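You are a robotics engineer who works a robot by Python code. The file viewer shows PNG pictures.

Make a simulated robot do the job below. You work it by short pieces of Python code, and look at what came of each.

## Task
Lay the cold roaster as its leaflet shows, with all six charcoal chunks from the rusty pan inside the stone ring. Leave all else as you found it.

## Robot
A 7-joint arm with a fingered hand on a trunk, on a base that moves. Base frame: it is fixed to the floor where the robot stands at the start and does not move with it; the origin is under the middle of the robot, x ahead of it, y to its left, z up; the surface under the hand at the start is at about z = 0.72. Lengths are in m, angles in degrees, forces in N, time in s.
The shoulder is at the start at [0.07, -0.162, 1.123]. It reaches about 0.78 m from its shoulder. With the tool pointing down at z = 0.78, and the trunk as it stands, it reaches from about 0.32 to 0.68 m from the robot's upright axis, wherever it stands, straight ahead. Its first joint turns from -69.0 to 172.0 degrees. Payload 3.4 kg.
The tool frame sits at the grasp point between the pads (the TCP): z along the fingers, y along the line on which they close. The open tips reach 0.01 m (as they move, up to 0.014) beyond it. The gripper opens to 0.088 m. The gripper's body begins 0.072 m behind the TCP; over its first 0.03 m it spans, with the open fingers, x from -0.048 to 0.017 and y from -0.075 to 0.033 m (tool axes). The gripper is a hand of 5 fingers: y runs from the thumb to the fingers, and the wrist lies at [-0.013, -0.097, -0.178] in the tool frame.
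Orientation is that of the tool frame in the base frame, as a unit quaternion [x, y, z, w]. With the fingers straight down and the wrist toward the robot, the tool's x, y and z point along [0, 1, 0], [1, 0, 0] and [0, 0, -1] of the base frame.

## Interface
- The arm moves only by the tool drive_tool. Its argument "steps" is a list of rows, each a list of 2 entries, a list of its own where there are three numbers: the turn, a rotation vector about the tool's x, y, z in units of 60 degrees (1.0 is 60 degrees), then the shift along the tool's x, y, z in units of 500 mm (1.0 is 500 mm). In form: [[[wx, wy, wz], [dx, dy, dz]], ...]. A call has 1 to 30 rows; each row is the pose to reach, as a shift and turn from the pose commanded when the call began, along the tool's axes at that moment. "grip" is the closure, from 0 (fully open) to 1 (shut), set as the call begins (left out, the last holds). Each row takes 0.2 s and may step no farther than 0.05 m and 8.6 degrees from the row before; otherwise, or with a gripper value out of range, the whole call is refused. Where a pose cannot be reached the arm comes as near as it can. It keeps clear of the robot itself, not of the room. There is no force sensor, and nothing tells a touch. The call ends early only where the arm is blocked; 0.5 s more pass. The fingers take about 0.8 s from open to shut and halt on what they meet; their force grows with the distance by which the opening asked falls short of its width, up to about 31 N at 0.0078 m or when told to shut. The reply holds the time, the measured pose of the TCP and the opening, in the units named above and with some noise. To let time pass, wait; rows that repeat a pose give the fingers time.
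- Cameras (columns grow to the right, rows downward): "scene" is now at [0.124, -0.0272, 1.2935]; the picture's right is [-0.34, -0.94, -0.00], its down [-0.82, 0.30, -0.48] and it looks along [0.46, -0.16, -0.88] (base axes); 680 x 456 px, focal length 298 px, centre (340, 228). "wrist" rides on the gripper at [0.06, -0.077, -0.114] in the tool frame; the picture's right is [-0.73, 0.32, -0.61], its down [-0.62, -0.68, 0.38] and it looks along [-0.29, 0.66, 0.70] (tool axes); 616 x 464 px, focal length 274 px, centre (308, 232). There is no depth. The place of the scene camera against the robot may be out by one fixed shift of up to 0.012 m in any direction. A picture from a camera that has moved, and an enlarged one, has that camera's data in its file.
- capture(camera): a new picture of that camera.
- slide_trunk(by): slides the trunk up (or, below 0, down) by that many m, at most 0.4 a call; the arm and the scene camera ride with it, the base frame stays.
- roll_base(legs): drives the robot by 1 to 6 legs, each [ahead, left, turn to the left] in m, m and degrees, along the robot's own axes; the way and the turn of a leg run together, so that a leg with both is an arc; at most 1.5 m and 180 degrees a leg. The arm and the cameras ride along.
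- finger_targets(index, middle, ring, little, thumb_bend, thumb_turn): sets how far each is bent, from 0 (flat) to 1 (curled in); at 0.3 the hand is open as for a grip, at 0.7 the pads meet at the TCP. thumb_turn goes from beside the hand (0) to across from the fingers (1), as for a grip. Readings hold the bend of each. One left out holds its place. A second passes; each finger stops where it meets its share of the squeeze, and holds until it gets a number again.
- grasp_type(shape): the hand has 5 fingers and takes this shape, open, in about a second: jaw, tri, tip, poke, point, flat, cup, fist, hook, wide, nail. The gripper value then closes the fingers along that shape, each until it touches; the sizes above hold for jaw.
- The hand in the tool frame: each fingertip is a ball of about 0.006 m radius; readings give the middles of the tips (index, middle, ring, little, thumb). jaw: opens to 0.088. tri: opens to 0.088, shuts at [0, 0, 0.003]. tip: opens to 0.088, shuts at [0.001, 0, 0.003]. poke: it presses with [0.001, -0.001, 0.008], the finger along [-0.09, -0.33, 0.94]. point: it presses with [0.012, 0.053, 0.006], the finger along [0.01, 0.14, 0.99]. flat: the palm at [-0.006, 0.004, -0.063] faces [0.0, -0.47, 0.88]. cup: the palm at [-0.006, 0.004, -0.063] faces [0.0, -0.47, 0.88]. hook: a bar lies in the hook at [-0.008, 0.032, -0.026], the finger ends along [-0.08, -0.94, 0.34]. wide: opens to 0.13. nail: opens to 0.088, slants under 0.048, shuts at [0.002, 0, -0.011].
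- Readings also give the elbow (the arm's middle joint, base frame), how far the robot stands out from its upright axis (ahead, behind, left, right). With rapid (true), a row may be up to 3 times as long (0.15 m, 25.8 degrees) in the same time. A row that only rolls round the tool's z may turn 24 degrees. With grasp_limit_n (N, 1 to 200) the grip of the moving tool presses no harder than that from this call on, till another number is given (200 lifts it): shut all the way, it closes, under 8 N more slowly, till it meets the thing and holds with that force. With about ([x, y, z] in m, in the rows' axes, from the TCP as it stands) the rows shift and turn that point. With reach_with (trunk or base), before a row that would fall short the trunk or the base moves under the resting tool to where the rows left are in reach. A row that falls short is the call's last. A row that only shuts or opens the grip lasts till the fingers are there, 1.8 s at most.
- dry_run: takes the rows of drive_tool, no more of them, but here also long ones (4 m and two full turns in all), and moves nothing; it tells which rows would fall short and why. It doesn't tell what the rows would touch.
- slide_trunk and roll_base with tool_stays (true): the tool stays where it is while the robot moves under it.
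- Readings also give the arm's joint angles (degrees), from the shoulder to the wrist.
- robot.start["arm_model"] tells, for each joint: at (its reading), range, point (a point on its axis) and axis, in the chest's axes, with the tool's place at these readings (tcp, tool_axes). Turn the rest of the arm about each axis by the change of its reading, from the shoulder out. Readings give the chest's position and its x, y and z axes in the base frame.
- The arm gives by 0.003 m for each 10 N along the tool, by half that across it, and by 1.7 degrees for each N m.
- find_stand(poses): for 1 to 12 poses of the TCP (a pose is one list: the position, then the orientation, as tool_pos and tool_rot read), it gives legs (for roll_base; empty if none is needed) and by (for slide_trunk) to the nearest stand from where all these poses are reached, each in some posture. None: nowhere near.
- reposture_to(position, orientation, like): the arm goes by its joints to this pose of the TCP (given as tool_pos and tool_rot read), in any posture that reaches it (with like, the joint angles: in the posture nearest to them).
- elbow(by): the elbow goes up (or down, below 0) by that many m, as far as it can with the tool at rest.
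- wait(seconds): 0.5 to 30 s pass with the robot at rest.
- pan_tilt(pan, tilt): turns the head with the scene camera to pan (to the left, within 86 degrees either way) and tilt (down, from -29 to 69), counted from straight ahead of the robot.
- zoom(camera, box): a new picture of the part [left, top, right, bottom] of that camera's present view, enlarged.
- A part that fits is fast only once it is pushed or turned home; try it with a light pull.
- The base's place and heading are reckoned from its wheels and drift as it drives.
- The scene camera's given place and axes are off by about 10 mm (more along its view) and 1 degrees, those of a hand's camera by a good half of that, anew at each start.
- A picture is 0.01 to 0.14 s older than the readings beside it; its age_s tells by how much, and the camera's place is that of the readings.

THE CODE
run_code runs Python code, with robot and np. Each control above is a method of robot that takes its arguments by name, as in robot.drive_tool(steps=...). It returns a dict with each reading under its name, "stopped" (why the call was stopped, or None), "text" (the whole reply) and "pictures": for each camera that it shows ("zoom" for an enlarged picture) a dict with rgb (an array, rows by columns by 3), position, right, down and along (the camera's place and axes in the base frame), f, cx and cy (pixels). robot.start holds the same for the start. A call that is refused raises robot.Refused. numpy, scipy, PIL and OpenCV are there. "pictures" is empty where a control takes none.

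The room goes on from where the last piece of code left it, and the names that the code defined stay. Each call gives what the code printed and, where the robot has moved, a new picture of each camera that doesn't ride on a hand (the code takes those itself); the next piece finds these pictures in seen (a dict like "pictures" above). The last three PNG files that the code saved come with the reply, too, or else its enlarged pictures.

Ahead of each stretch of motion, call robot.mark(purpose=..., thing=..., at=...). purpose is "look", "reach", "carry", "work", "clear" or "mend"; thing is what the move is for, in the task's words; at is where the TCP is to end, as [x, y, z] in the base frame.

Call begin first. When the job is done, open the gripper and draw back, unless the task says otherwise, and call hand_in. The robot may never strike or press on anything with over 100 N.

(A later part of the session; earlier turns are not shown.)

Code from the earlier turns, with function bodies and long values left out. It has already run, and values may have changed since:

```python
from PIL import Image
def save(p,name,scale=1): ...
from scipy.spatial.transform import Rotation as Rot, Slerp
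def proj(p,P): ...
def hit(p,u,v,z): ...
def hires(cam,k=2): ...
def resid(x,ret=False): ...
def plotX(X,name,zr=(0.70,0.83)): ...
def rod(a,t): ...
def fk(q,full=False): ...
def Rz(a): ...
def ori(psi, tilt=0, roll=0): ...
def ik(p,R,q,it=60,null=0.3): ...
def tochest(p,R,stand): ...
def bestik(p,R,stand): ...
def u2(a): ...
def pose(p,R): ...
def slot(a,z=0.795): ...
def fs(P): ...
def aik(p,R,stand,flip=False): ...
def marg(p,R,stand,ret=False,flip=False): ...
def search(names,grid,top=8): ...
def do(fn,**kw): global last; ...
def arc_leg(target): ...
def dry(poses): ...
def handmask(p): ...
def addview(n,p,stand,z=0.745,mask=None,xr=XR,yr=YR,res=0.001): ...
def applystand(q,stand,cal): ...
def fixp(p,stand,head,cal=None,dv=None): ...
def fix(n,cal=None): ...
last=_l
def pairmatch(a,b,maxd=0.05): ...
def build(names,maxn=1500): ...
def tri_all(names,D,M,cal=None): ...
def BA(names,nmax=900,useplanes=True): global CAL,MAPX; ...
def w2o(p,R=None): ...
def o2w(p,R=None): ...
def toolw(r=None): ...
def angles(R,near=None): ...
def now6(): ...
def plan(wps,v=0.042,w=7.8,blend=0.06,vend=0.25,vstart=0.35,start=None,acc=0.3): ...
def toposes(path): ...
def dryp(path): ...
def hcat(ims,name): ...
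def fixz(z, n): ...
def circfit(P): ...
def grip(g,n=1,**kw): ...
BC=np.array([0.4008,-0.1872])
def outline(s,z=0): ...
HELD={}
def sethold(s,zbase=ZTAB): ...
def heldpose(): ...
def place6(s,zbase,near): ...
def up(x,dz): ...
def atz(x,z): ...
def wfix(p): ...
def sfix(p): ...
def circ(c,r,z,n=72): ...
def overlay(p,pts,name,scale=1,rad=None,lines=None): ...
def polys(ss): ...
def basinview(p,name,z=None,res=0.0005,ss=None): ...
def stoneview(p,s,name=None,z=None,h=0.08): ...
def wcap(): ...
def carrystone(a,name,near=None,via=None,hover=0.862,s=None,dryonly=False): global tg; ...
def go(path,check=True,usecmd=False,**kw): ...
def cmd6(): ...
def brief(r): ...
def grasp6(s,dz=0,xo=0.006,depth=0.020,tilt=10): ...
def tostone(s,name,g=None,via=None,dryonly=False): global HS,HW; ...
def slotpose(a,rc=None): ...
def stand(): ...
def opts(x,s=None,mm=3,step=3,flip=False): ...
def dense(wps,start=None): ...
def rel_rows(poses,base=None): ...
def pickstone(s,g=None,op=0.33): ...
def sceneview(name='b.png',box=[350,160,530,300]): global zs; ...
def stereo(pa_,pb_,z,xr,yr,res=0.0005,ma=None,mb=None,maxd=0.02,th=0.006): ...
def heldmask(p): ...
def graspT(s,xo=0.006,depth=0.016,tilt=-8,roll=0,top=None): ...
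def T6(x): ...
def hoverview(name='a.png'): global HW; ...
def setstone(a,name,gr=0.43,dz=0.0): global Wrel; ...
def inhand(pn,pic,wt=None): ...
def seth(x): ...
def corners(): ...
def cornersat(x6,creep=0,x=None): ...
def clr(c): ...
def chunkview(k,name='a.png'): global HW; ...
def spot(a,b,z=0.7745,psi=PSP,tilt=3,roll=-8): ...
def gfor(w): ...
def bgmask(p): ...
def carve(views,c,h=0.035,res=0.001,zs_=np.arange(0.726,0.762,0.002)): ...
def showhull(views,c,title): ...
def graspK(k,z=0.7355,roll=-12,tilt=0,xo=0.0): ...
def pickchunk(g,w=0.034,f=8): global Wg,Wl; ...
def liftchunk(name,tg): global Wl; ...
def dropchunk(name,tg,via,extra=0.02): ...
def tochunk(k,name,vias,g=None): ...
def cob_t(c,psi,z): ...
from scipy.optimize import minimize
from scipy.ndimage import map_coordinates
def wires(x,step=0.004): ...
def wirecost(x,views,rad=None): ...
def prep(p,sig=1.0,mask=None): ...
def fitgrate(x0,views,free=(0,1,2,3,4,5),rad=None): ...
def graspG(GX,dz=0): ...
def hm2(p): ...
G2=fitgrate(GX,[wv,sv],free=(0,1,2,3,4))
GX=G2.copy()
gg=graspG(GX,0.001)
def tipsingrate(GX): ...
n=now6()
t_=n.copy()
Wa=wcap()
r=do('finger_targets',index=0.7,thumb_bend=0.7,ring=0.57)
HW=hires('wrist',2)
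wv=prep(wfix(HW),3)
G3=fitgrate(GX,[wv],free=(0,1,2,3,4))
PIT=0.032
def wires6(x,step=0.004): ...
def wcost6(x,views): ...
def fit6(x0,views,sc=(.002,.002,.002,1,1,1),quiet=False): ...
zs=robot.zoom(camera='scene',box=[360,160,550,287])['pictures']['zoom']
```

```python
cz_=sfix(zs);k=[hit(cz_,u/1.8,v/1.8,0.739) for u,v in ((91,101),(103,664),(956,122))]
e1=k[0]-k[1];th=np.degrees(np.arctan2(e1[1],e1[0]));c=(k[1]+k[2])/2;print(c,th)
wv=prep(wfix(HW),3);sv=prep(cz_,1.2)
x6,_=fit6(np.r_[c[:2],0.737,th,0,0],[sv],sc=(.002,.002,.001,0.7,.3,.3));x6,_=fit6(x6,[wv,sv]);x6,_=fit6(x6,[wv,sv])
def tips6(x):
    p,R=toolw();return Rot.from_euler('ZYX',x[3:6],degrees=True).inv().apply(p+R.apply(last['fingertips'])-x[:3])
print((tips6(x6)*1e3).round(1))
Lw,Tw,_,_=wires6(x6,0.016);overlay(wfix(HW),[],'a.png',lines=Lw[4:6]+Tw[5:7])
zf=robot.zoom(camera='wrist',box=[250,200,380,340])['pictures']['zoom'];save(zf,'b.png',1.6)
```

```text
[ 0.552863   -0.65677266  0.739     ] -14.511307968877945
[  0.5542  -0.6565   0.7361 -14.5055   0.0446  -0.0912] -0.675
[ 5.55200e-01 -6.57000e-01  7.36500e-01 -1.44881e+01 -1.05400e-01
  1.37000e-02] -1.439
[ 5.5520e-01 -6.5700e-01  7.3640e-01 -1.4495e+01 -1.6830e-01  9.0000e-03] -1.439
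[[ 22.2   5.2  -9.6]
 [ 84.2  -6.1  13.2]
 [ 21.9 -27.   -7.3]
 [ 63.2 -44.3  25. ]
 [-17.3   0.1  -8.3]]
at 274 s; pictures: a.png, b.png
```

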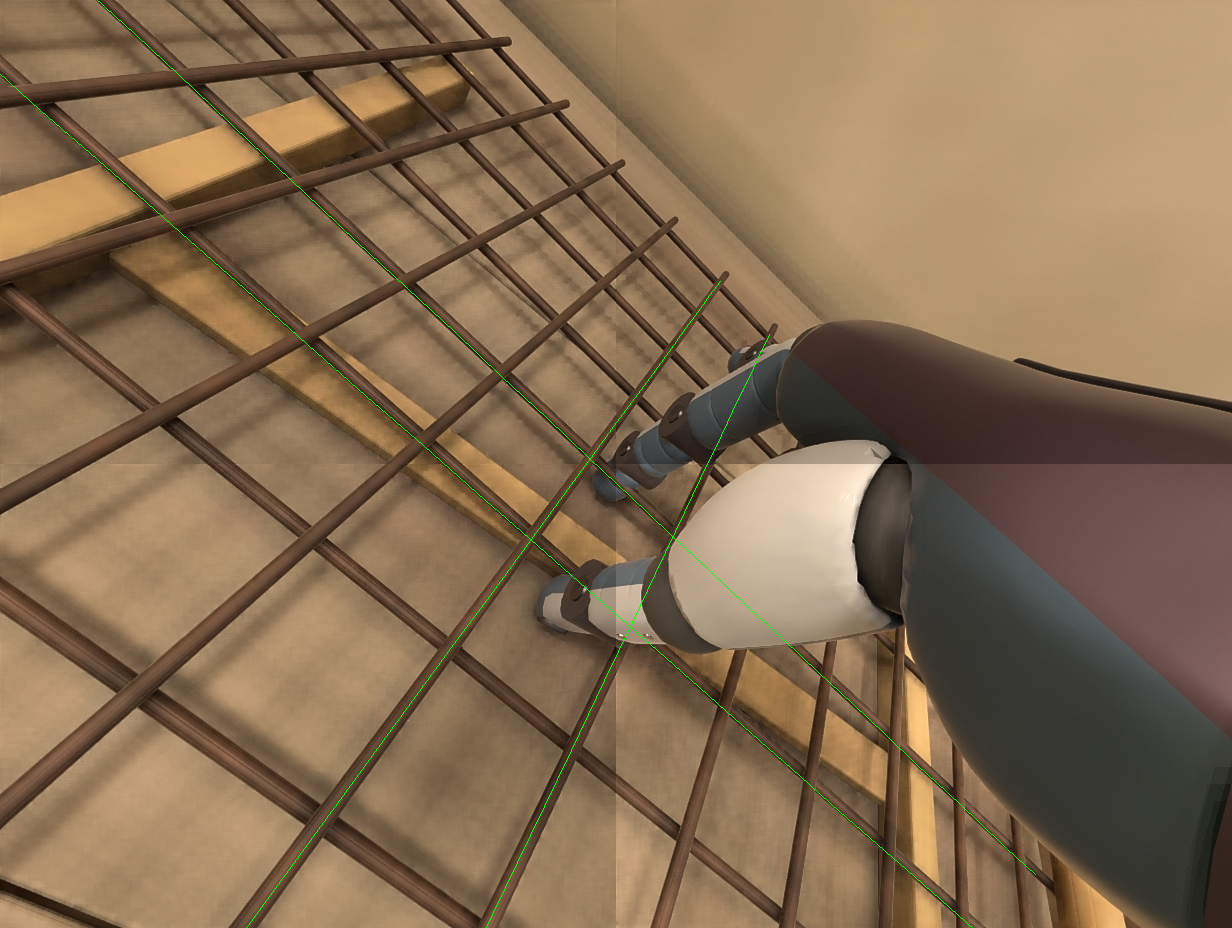

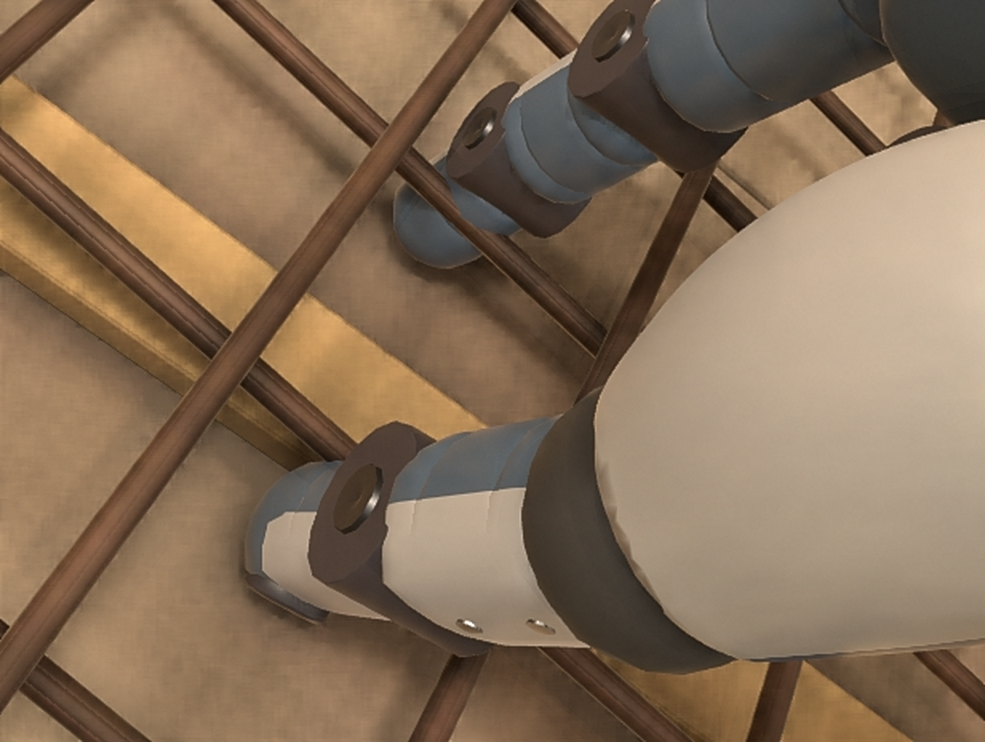

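```python
def grate_hold(x):
    p,R=toolw();HELD['p']=R.inv().apply(x[:3]-p);HELD['R']=R.inv()*Rot.from_euler('ZYX',x[3:6],degrees=True)
def grate_now(box=None,name='a.png'):
    global HW,zs
    q,a=heldpose();HW=hires('wrist',2)
    uv=proj(sfix(robot.capture(camera='scene')['pictures']['scene']),q);w_=250
    x0_=int(np.clip(uv[0]-w_/2,0,680-w_));y0_=int(np.clip(uv[1]-84,0,456-168))
    zs=robot.zoom(camera='scene',box=[x0_,y0_,x0_+w_,y0_+168])['pictures']['zoom']
    x,_=fit6(np.r_[q,a],[prep(wfix(HW),5),prep(sfix(zs),1.2)],quiet=True);x,c=fit6(x,[prep(wfix(HW),3),prep(sfix(zs),1.0)],quiet=True)
    print('pred',q.round(4),a.round(1),'fit',x[:3].round(4),x[3:].round(1),round(c,2));print((tips6(x)[[0,2,4]]*1e3).round(1))
    Lw,Tw,_,_=wires6(x,0.016);hcat([overlay(wfix(HW),[],None,0.6,lines=Lw[::3]+Tw[::3]),overlay(sfix(zs),[],None,1.2,lines=Lw[::9]+Tw[::11]+[circ(BC,0.191,0.831)])],name);return x
grate_hold(x6)
robot.mark(purpose='carry',thing='grate',at=[0.395,-0.19,0.831])
go(plan([up(now6(),0.022)],v=0.008,vstart=0.3,vend=0.5))
x7=grate_now()
```

```text
t 275.9 stopped None w 0.0258 bend [0.44, 0.0, 0.57, 0.0, 0.73, 0.96] q [9, 40, -10, 48, 64, -24, -17] chest [0.0524, -0.2706, 1.3059] 
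   world [ 0.549  -0.6637  0.7551] [-7.8  1.2  3.1] err [ 0.6 -1.4  0.8 -0.2  0.  -0.2]
pred [ 0.5559 -0.6584  0.7592] [-14.7  -0.2  -0.1] fit [ 0.5558 -0.6556  0.7593] [-17.5  -0.6  -9.3] -1.5
[[ 23.4   5.1  -8.7]
 [ 19.9 -27.8 -11.2]
 [-16.1  -2.   -9.3]]
at 276 s; pictures: scene, a.png
```

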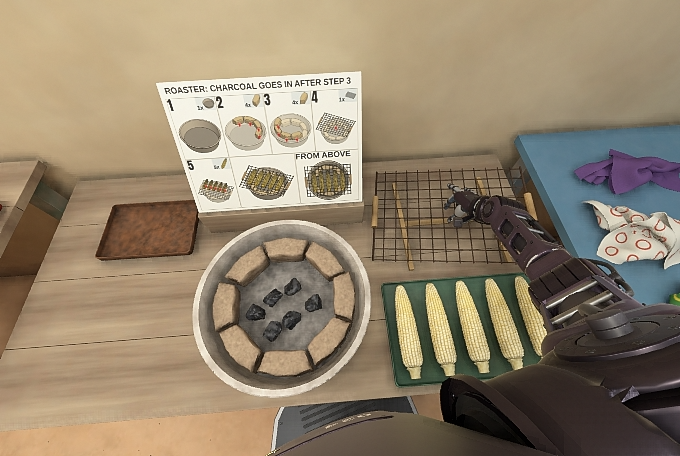

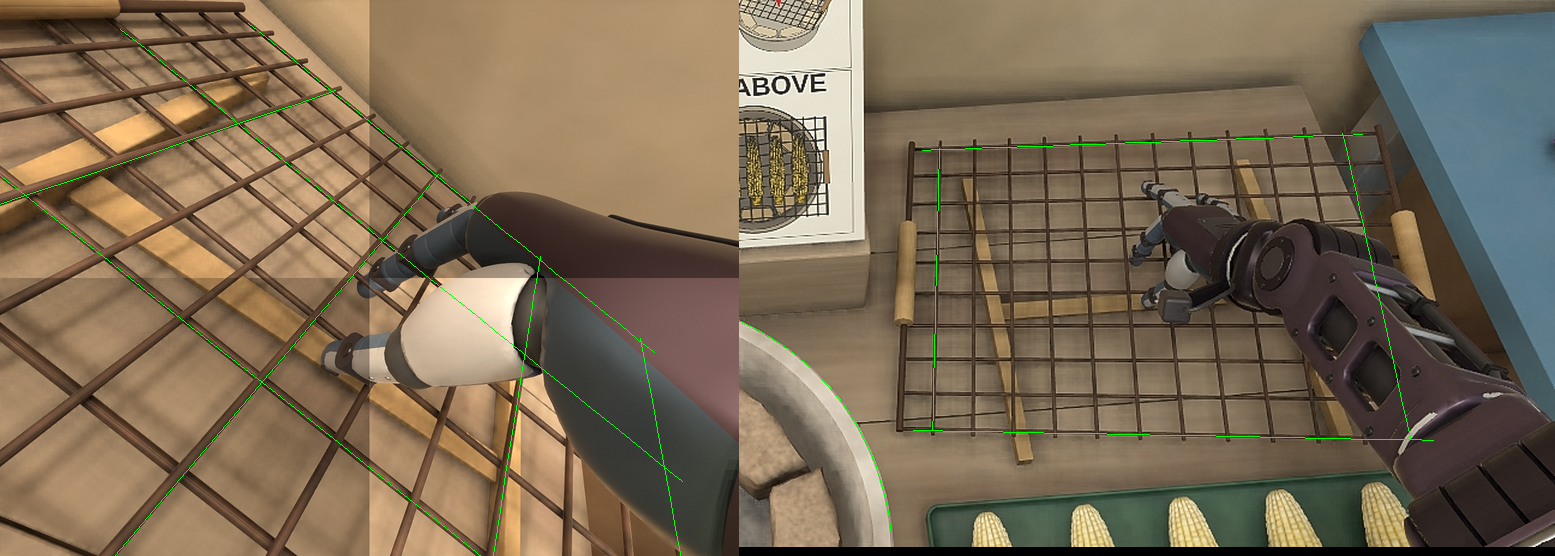

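```python
grate_hold(x7)
def gplace(c,z,th): 
    R=Rz(th)*HELD['R'].inv();p=np.r_[c,z]-R.apply(HELD['p']);return np.r_[p,angles(R,0)]
t_=gplace(x7[:2]+[-0.005,0],0.785,-15);print(t_)
go(plan([t_],v=0.01,w=2.5,vstart=0.4,vend=0.5))
x8=grate_now()
```

```text
[ 0.54451129 -0.66323261  0.77934085 -5.46221906  2.12568312 12.35694208]
t 278.3 stopped None w 0.0257 bend [0.63, 0.0, 0.67, 0.0, 0.45, 1.0] q [7, 42, -4, 48, 86, -32, -36] chest [0.0527, -0.2686, 1.3058] 
   world [ 0.5425 -0.6623  0.7785] [-5.4  2.5 12.5] err [-2.   0.9 -0.8  0.1  0.4  0.1]
pred [ 0.5487 -0.6547  0.7842] [-14.9  -0.3   0.2] fit [ 0.5503 -0.6542  0.7858] [-12.6  -2.3  -0.6] -0.09
[[  3.6   0.1 -10.9]
 [  8.8 -29.6 -11.1]
 [-33.4 -18.2 -10.1]]
at 278 s; pictures: scene, a.png
```

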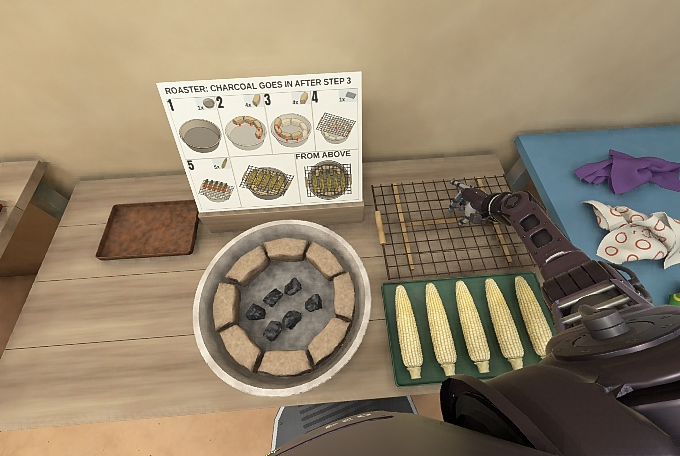

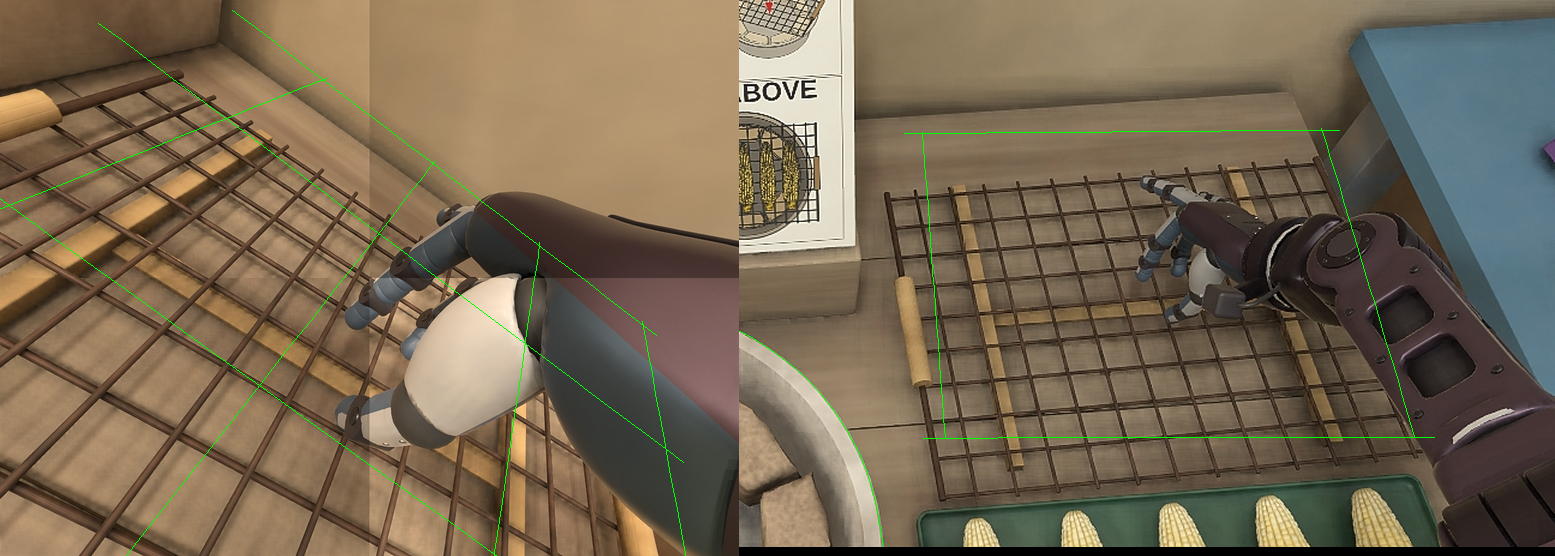

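```python
cz_=sfix(zs);k=[hit(cz_,(u-739)/1.2,v/1.2,0.739) for u,v in ((888,201),(942,498),(1319,165))]
e1=k[0]-k[1];th=np.degrees(np.arctan2(e1[1],e1[0]));c=(k[1]+k[2])/2;print(c,th)
wv=prep(wfix(HW),3);sv=prep(cz_,1.0)
x6,_=fit6(np.r_[c[:2],0.736,th,0,0],[sv],sc=(.002,.002,.001,0.7,.3,.3));x6,_=fit6(x6,[wv,sv])
print(last['fingertips'])
robot.mark(purpose='mend',thing='grate',at=[float(x6[0]),float(x6[1]),0.733])
r=do('grasp_type',shape='tri');print(r['fingertips'])
t_=np.r_[x6[:2]+0.002*u2(x6[3]+90),0.757,x6[3],1,0]
r=go(plan([t_],v=0.015,w=5),grip=0.46);print(r['fingertips'])
HW=hires('wrist',2);x6b,_=fit6(x6,[prep(wfix(HW),3)],sc=(.001,.001,.001,0.3,.1,.1));print((tips6(x6)*1e3).round(1));print((tips6(x6b)*1e3).round(1));save(HW,'a.png')
zs=robot.zoom(camera='scene',box=[400,175,514,251])['pictures']['zoom'];save(zs,'b.png',1.5)
```

```text
[ 0.53296506 -0.66373143  0.739     ] -6.89771339433224
[ 0.5349 -0.6633  0.7358 -6.8357 -0.1154 -0.1609] -0.695
[ 0.535  -0.6635  0.7358 -6.747  -0.2729 -0.0283] -1.449
[[0.0072, 0.0108, 0.0056], [-0.0091, 0.0893, -0.0163], [-0.0221, 0.0122, -0.0011], [-0.0437, 0.0641, -0.0305], [-0.0057, -0.0282, 0.0015]]
t 279.2 stopped None w 0.0869 bend [0.33, 0.29, 0.93, 0.91, 0.33, 0.97] q [7, 42, -4, 48, 86, -32, -36] chest [0.0527, -0.2686, 1.3058] 
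[[0.0072, 0.0455, 0.0043], [-0.0066, 0.0512, 0.0026], [-0.0212, -0.006, -0.0435], [-0.0305, -0.0067, -0.0459], [0.0, -0.0498, 0.001]]
t 280.7 stopped None w 0.0478 bend [0.48, 0.49, 0.95, 0.96, 0.49, 1.0] q [4, 42, -12, 55, 52, -24, -4] chest [0.0527, -0.2684, 1.306] 
   world [ 0.535  -0.6626  0.7575] [-6.7  1.1 -0.1] err [-0.3 -1.1  0.5  0.1  0.1 -0.1]
[[0.007, 0.0299, 0.002], [-0.0064, 0.03, 0.0028], [-0.0214, -0.0062, -0.0461], [-0.0301, -0.007, -0.052], [-0.0005, -0.0301, 0.0028]]
[ 0.5347 -0.6636  0.7346 -6.7096 -0.2282  0.096 ] -0.834
[[ 29.9   7.9  20.2]
 [ 30.   -5.5  19.4]
 [ -6.9 -20.5  67.8]
 [ -7.8 -29.2  73.7]
 [-30.1   0.3  18.5]]
[[ 30.2   8.1  21.3]
 [ 30.3  -5.3  20.6]
 [ -6.7 -20.1  68.9]
 [ -7.6 -28.8  74.8]
 [-29.8   0.6  19.6]]
at 281 s; pictures: scene, a.png, b.png
```

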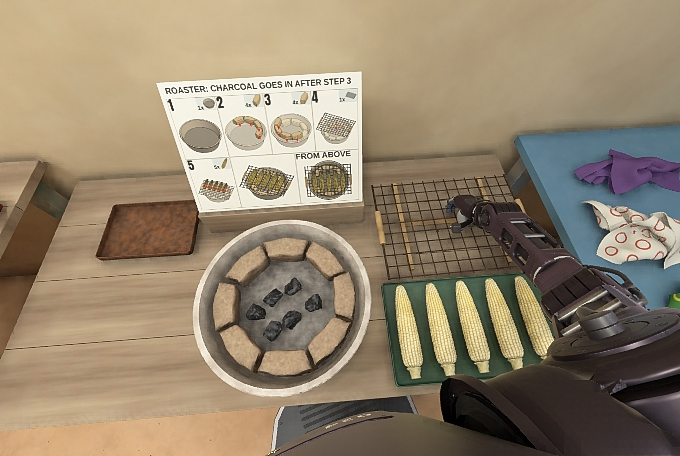

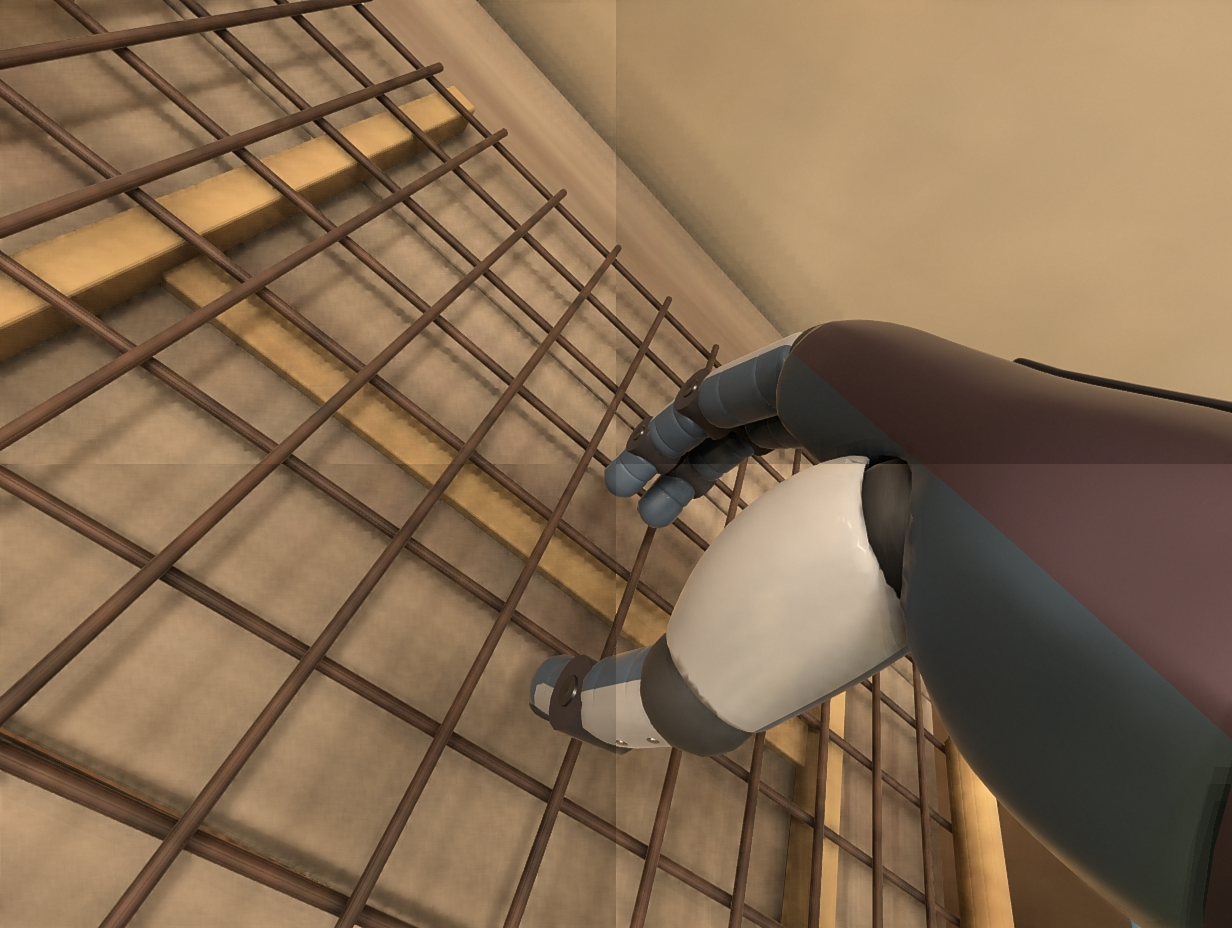

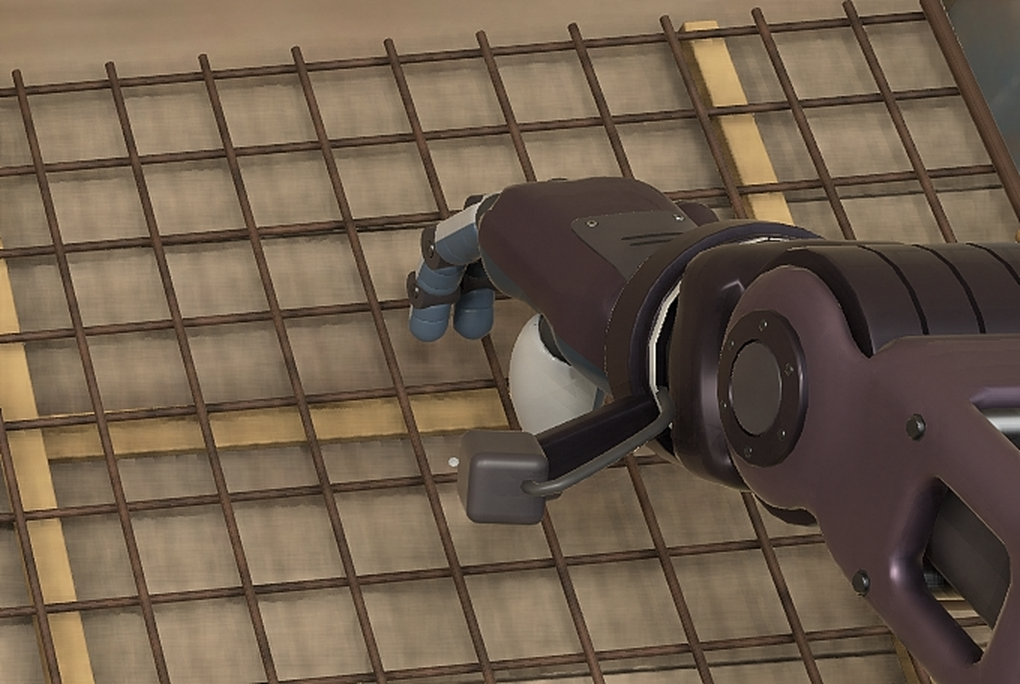

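```python
import inspect
print(now6(), cmd6(), x6)
print(last['text'])
```

```text
[ 0.53498135 -0.66255032  0.7575     -6.69097812  1.14175338 -0.09439504] [ 0.5352705  -0.66146748  0.757      -6.74698513  1.          0.        ] [ 0.53503553 -0.66345363  0.73576049 -6.74698513 -0.27294695 -0.028324  ]
time: 280.7
tool_pos: [0.5329, -0.6682, 0.7575]
tool_rot: [0.748, 0.664, 0.006, 0.008]
grip_width: 0.0478
shape: tri
bend: [0.48, 0.49, 0.95, 0.96, 0.49, 1.0]
fingertips: [[0.007, 0.0299, 0.002], [-0.0064, 0.03, 0.0028], [-0.0214, -0.0062, -0.0461], [-0.0301, -0.007, -0.052], [-0.0005, -0.0301, 0.0028]]
joint angles: [4.4, 41.9, -12.0, 55.2, 51.6, -23.5, -3.6]
elbow: [0.2191, -0.6107, 1.0772]
joints allow a turn about the tool's z of: [100.0, 0.0]
trunk travel left (down, up): [-0.792, 0.148]
robot x, y, heading: [0.0506, -0.2668, 8.2]
stands out: [0.476, 0.261, 0.261, 0.52]
chest position: [0.0527, -0.2684, 1.306]
chest axes: [[0.99, 0.1414, -0.0001], [-0.1414, 0.9899, 0.0022], [0.0004, -0.0021, 1.0]]
head pan, tilt: [-20.0, 62.0]
at 281 s; pictures: none, as the robot has not moved
```

```python
grate_hold(x6)
x=grate_now()
S=hires('scene',2); save(S['rgb'],'b.png') if False else Image.fromarray(S['rgb']).save('b.png')
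Image.fromarray(HW['rgb']).save('c.png')
```

```text
pred [ 0.535  -0.6635  0.7358] [-6.7 -0.3 -0. ] fit [ 0.5348 -0.6636  0.7348] [-6.7 -0.2  0.1] -1.45
[[ 30.    8.1  21.2]
 [ -6.8 -20.1  68.8]
 [-29.9   0.6  19.4]]
at 281 s; pictures: a.png, b.png, c.png
```

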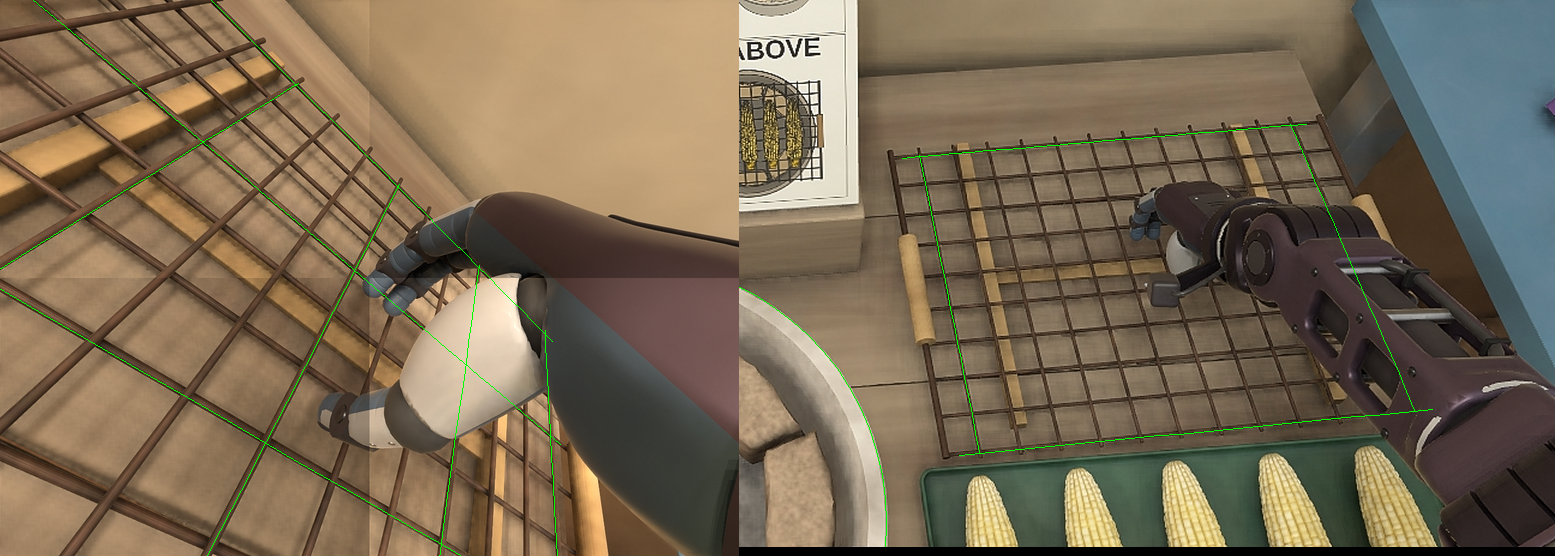

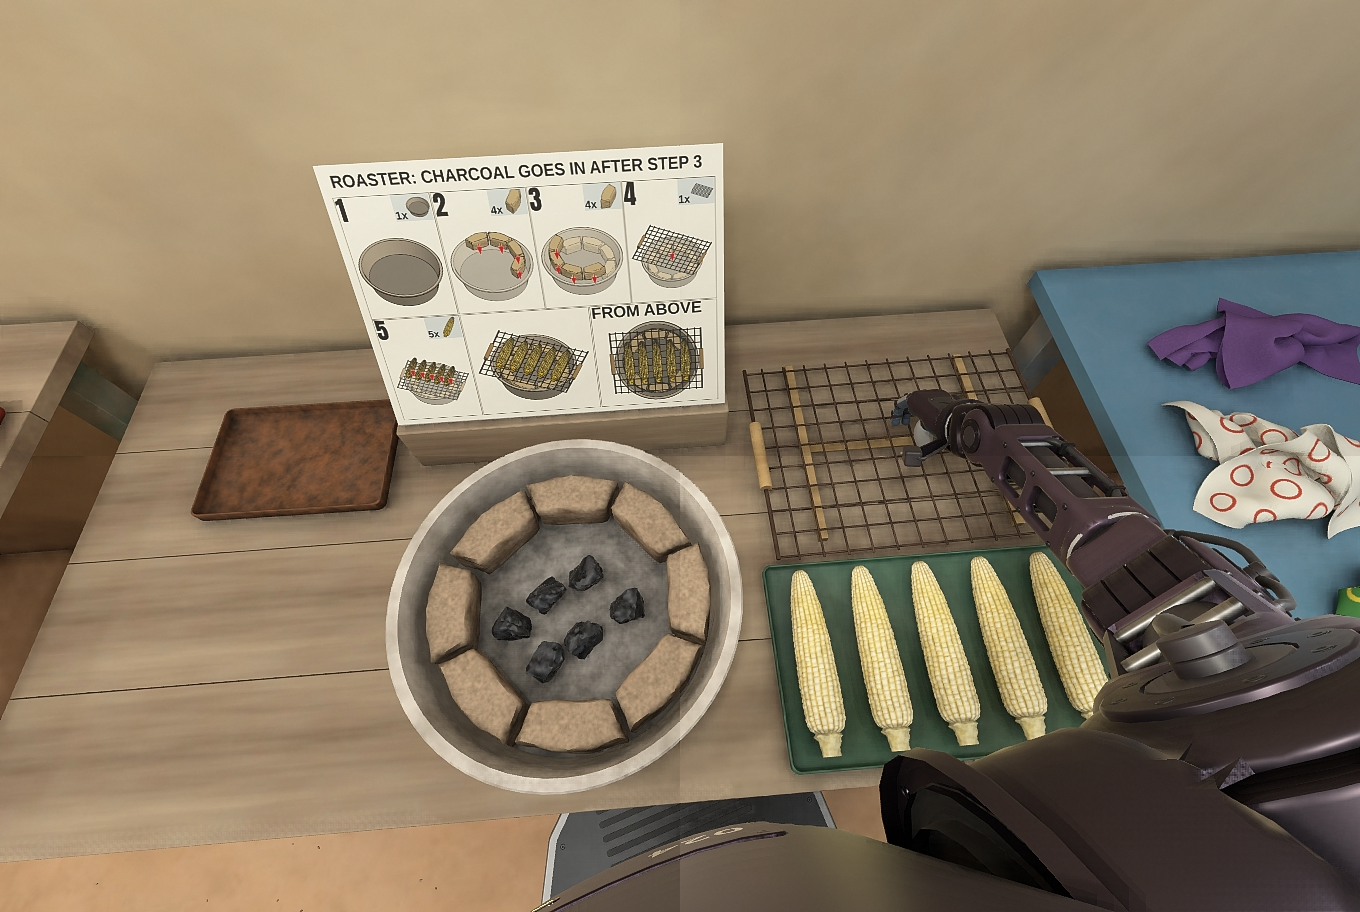

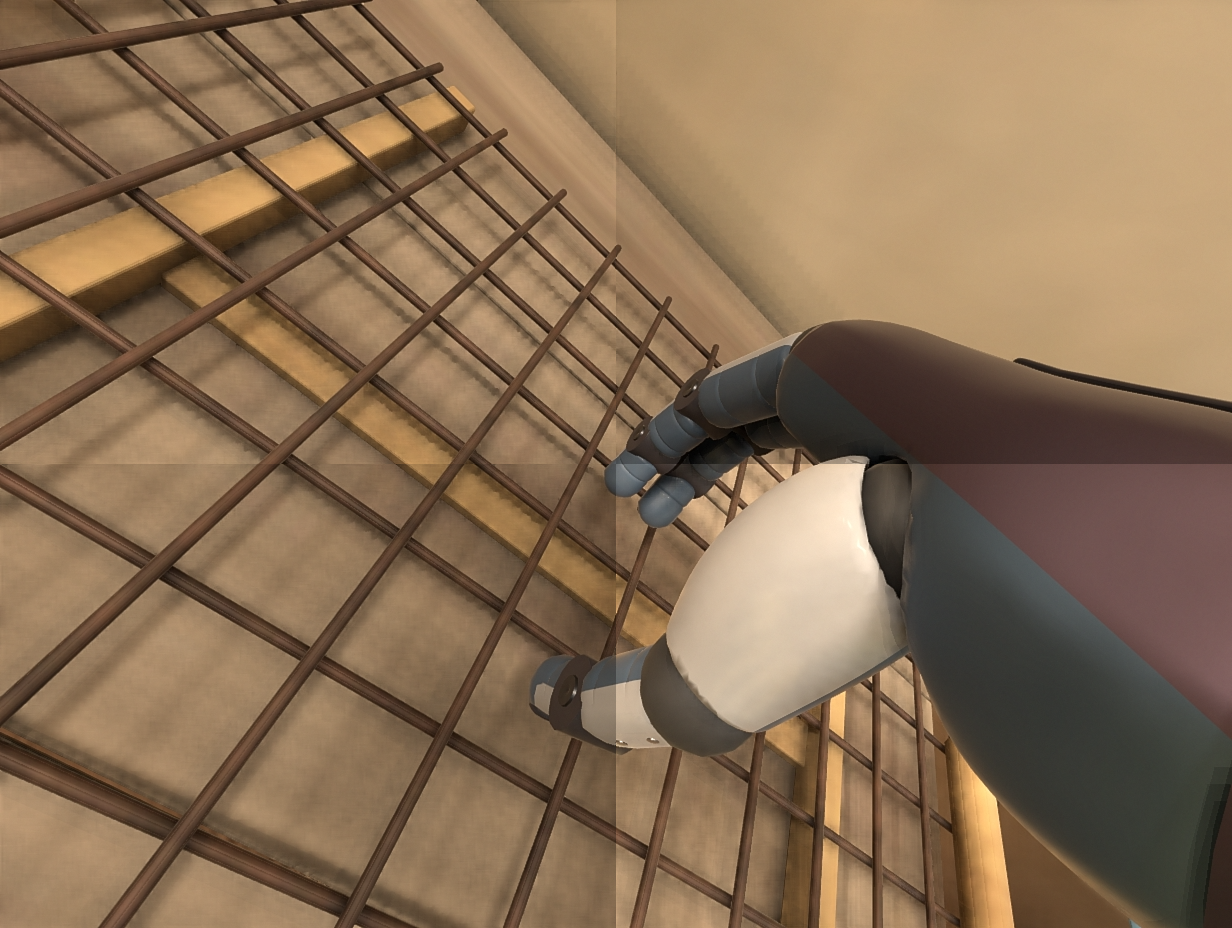

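```python
x6=x.copy()
T=tips6(x6);print((T[[0,1,4]]*1e3).round(1))
n=now6()
off=-(T[0,1]+T[1,1])/2
tg=n.copy();tg[:2]+=off*np.array(u2(x6[3]+90))[:2];tg[2]=0.7322;tg[3]=x6[3];tg[4]=1;tg[5]=0
mid=tg.copy();mid[2]=0.748
print(off,tg)
robot.mark(purpose='reach',thing='grate',at=[float(v) for v in tg[:3]])
p=plan([mid,tg],v=0.012,blend=0.004,vend=0.4)
print(len(p))
go(p)
grate_hold(x6)
x=grate_now()
print((tips6(x)[[0,1,4]]*1e3).round(1))
```

```text
[[ 30.    8.1  21.2]
 [ 30.2  -5.3  20.4]
 [-29.9   0.6  19.4]]
-0.0014421217572998242 [ 0.53481197 -0.66398246  0.7322     -6.74505899  1.          0.        ]
4
t 281.7 stopped None w 0.0478 bend [0.48, 0.49, 0.95, 0.96, 0.49, 1.0] q [10, 40, -17, 43, 66, -18, -19] chest [0.0529, -0.2684, 1.306] 
   world [ 0.5355 -0.6651  0.732 ] [-6.7  1.1 -0.1] err [ 0.7 -1.2 -0.2  0.1  0.1 -0.1]
pred [ 0.5348 -0.6636  0.7348] [-6.7 -0.2  0.1] fit [ 0.5346 -0.6633  0.7353] [-6.8 -0.1 -0.1] -1.51
[[ 31.1   5.3  -4.8]
 [ -5.9 -23.1  42.7]
 [-28.9  -2.3  -6.6]]
[[ 31.1   5.3  -4.8]
 [ 31.2  -8.1  -5.6]
 [-28.9  -2.3  -6.6]]
at 282 s; pictures: scene, a.png
```

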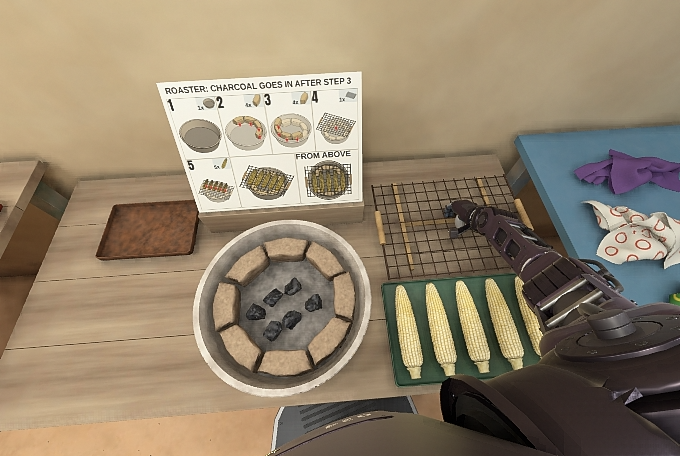

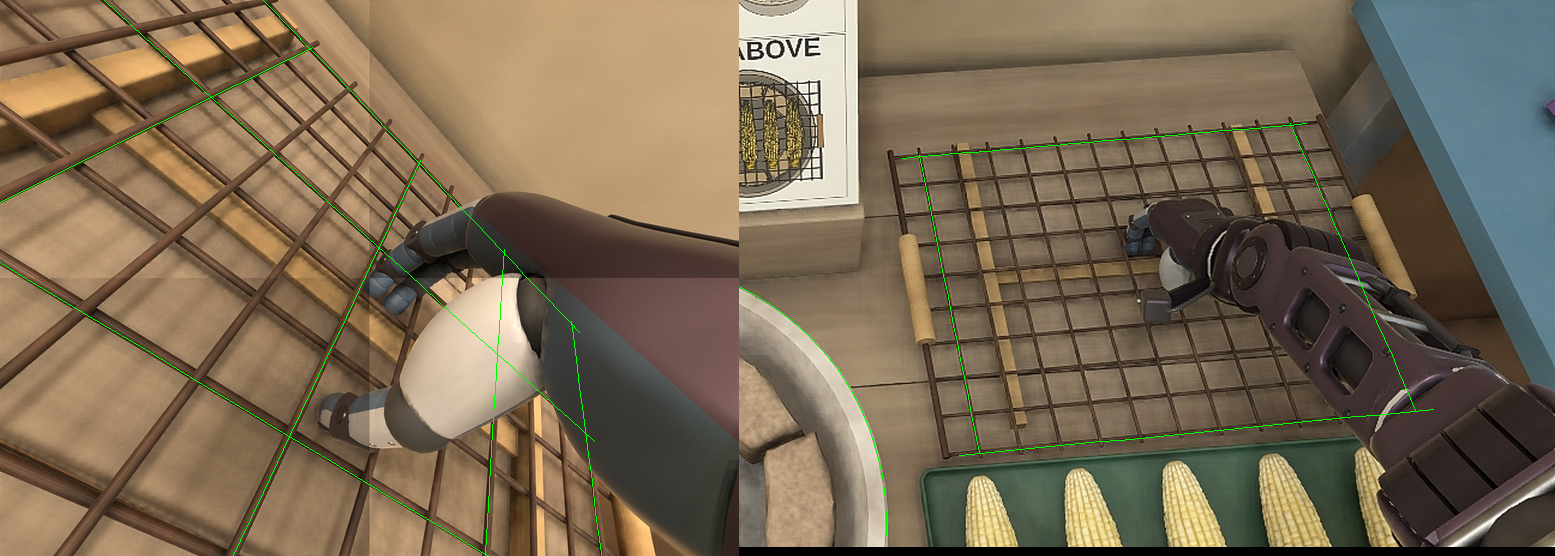

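```python
x6=x.copy()
grip(1.0,n=2)
grate_hold(x6)
x=grate_now();print((tips6(x)[[0,1,4]]*1e3).round(1))
```

```text
t 284.4 stopped None w 0.0095 bend [0.7, 0.73, 1.0, 1.0, 0.72, 1.0] q [10, 40, -17, 44, 64, -18, -17] chest [0.0517, -0.2708, 1.3072] 
   tips [[0.0073, 0.0073, 0.0014], [-0.0084, 0.0008, -0.002], [-0.021, -0.0042, -0.0563], [-0.0304, -0.0051, -0.0589], [0.0015, 0.0026, -0.0037]]
pred [ 0.5346 -0.6633  0.7353] [-6.8 -0.1 -0.1] fit [ 0.5333 -0.6659  0.7332] [-4.5  2.7  0.5] -0.3
[[ 11.    8.5  -2.4]
 [ -5.2 -18.6  54.7]
 [  5.8   3.    2.4]]
[[11.   8.5 -2.4]
 [ 3.7 -6.9  0.7]
 [ 5.8  3.   2.4]]
at 284 s; pictures: scene, a.png
```

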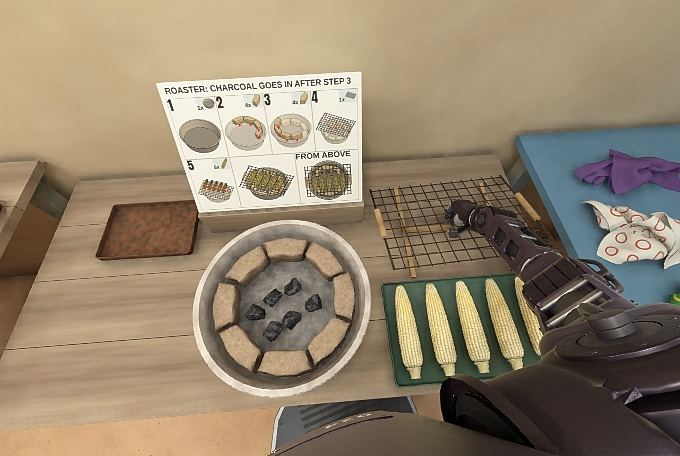

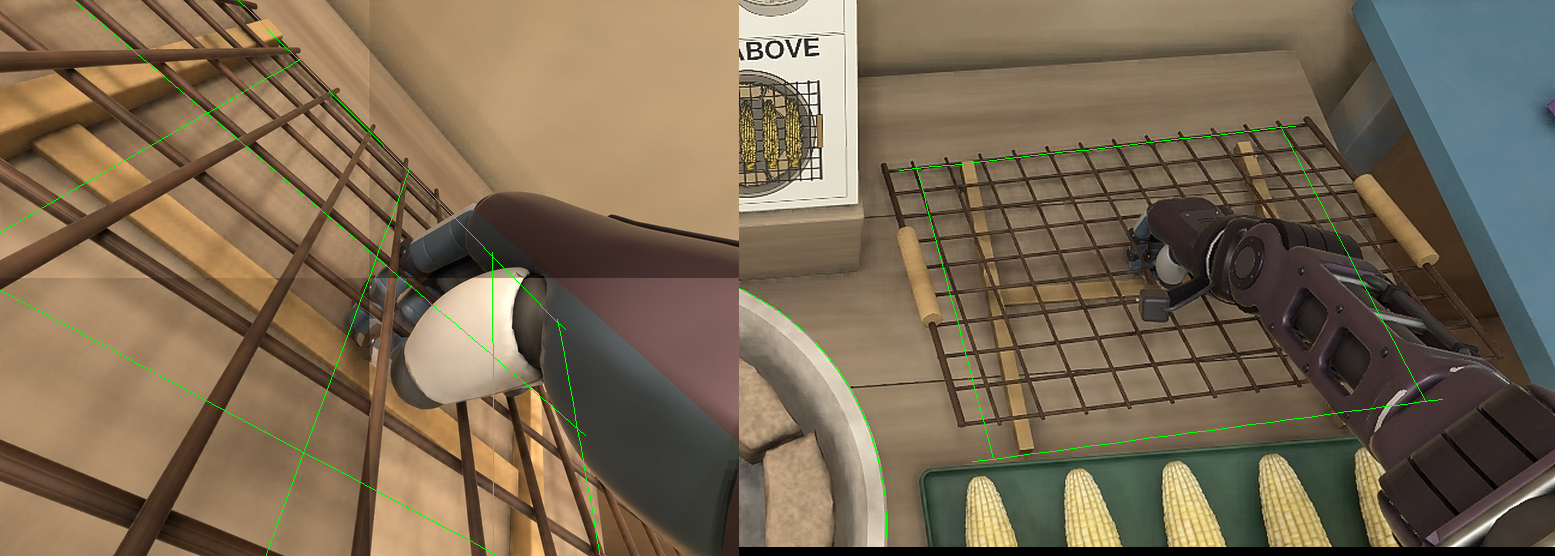

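```python
views=[prep(wfix(HW),5),prep(sfix(zs),1.2)]
res=[]
for dz in (0.008,0.016,0.024):
  for pit in (6,10,14):
    for dx in (-0.012,0,0.012):
      for rl in (-3,3):
        x0=x6+np.array([dx,0,dz,2,pit,rl])
        res.append((wcost6(x0,views),x0))
res.sort(key=lambda r:r[0])
out=[]
for c,x0 in res[:12]:
    xx,cc=fit6(x0,views,sc=(.003,.003,.003,2,2,2),quiet=True);out.append((cc,xx))
out.sort(key=lambda r:r[0])
for c,xx in out[:5]: print(round(c,2),xx.round(4))
Image.fromarray(HW['rgb']).save('b.png')
z2=robot.zoom(camera='scene',box=[360,160,580,307])['pictures']['zoom']
Image.fromarray(z2['rgb']).resize((1360,912),Image.LANCZOS).save('c.png')
xx=out[0][1]
Lw,Tw,_,_=wires6(xx,0.016);hcat([overlay(wfix(HW),[],None,0.6,lines=Lw[::3]+Tw[::3]),overlay(sfix(zs),[],None,1.2,lines=Lw[::9]+Tw[::11])],'a.png')
print(last['text'])
```

```text
-0.99 [ 0.5369 -0.6614  0.7648 -5.2432 14.9183 -0.257 ]
-0.75 [ 0.5395 -0.6652  0.7605 -5.091  14.3314 -0.2801]
-0.52 [ 0.5425 -0.6655  0.755  -3.4709 13.4652  2.0939]
-0.49 [ 0.5491 -0.6621  0.7626 -5.1139 14.4458  0.26  ]
-0.46 [ 0.5208 -0.6642  0.7414 -5.3982 11.9563 -0.4846]
time: 284.4
tool_pos: [0.5346, -0.6703, 0.7317]
tool_rot: [0.748, 0.663, 0.004, 0.007]
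grip_width: 0.0095
shape: tri
bend: [0.7, 0.73, 1.0, 1.0, 0.72, 1.0]
fingertips: [[0.0073, 0.0073, 0.0014], [-0.0084, 0.0008, -0.002], [-0.021, -0.0042, -0.0563], [-0.0304, -0.0051, -0.0589], [0.0015, 0.0026, -0.0037]]
joint angles: [9.8, 39.6, -16.6, 43.7, 64.2, -18.5, -17.4]
elbow: [0.2405, -0.5966, 1.0709]
joints allow a turn about the tool's z of: [0.0, 0.0]
trunk travel left (down, up): [-0.792, 0.148]
robot x, y, heading: [0.0506, -0.2668, 8.2]
stands out: [0.46, 0.261, 0.261, 0.522]
chest position: [0.0517, -0.2708, 1.3072]
chest axes: [[0.9899, 0.1414, -0.0006], [-0.1414, 0.9899, 0.0028], [0.001, -0.0027, 1.0]]
head pan, tilt: [-20.0, 62.0]
at 284 s; pictures: b.png, c.png, a.png
```

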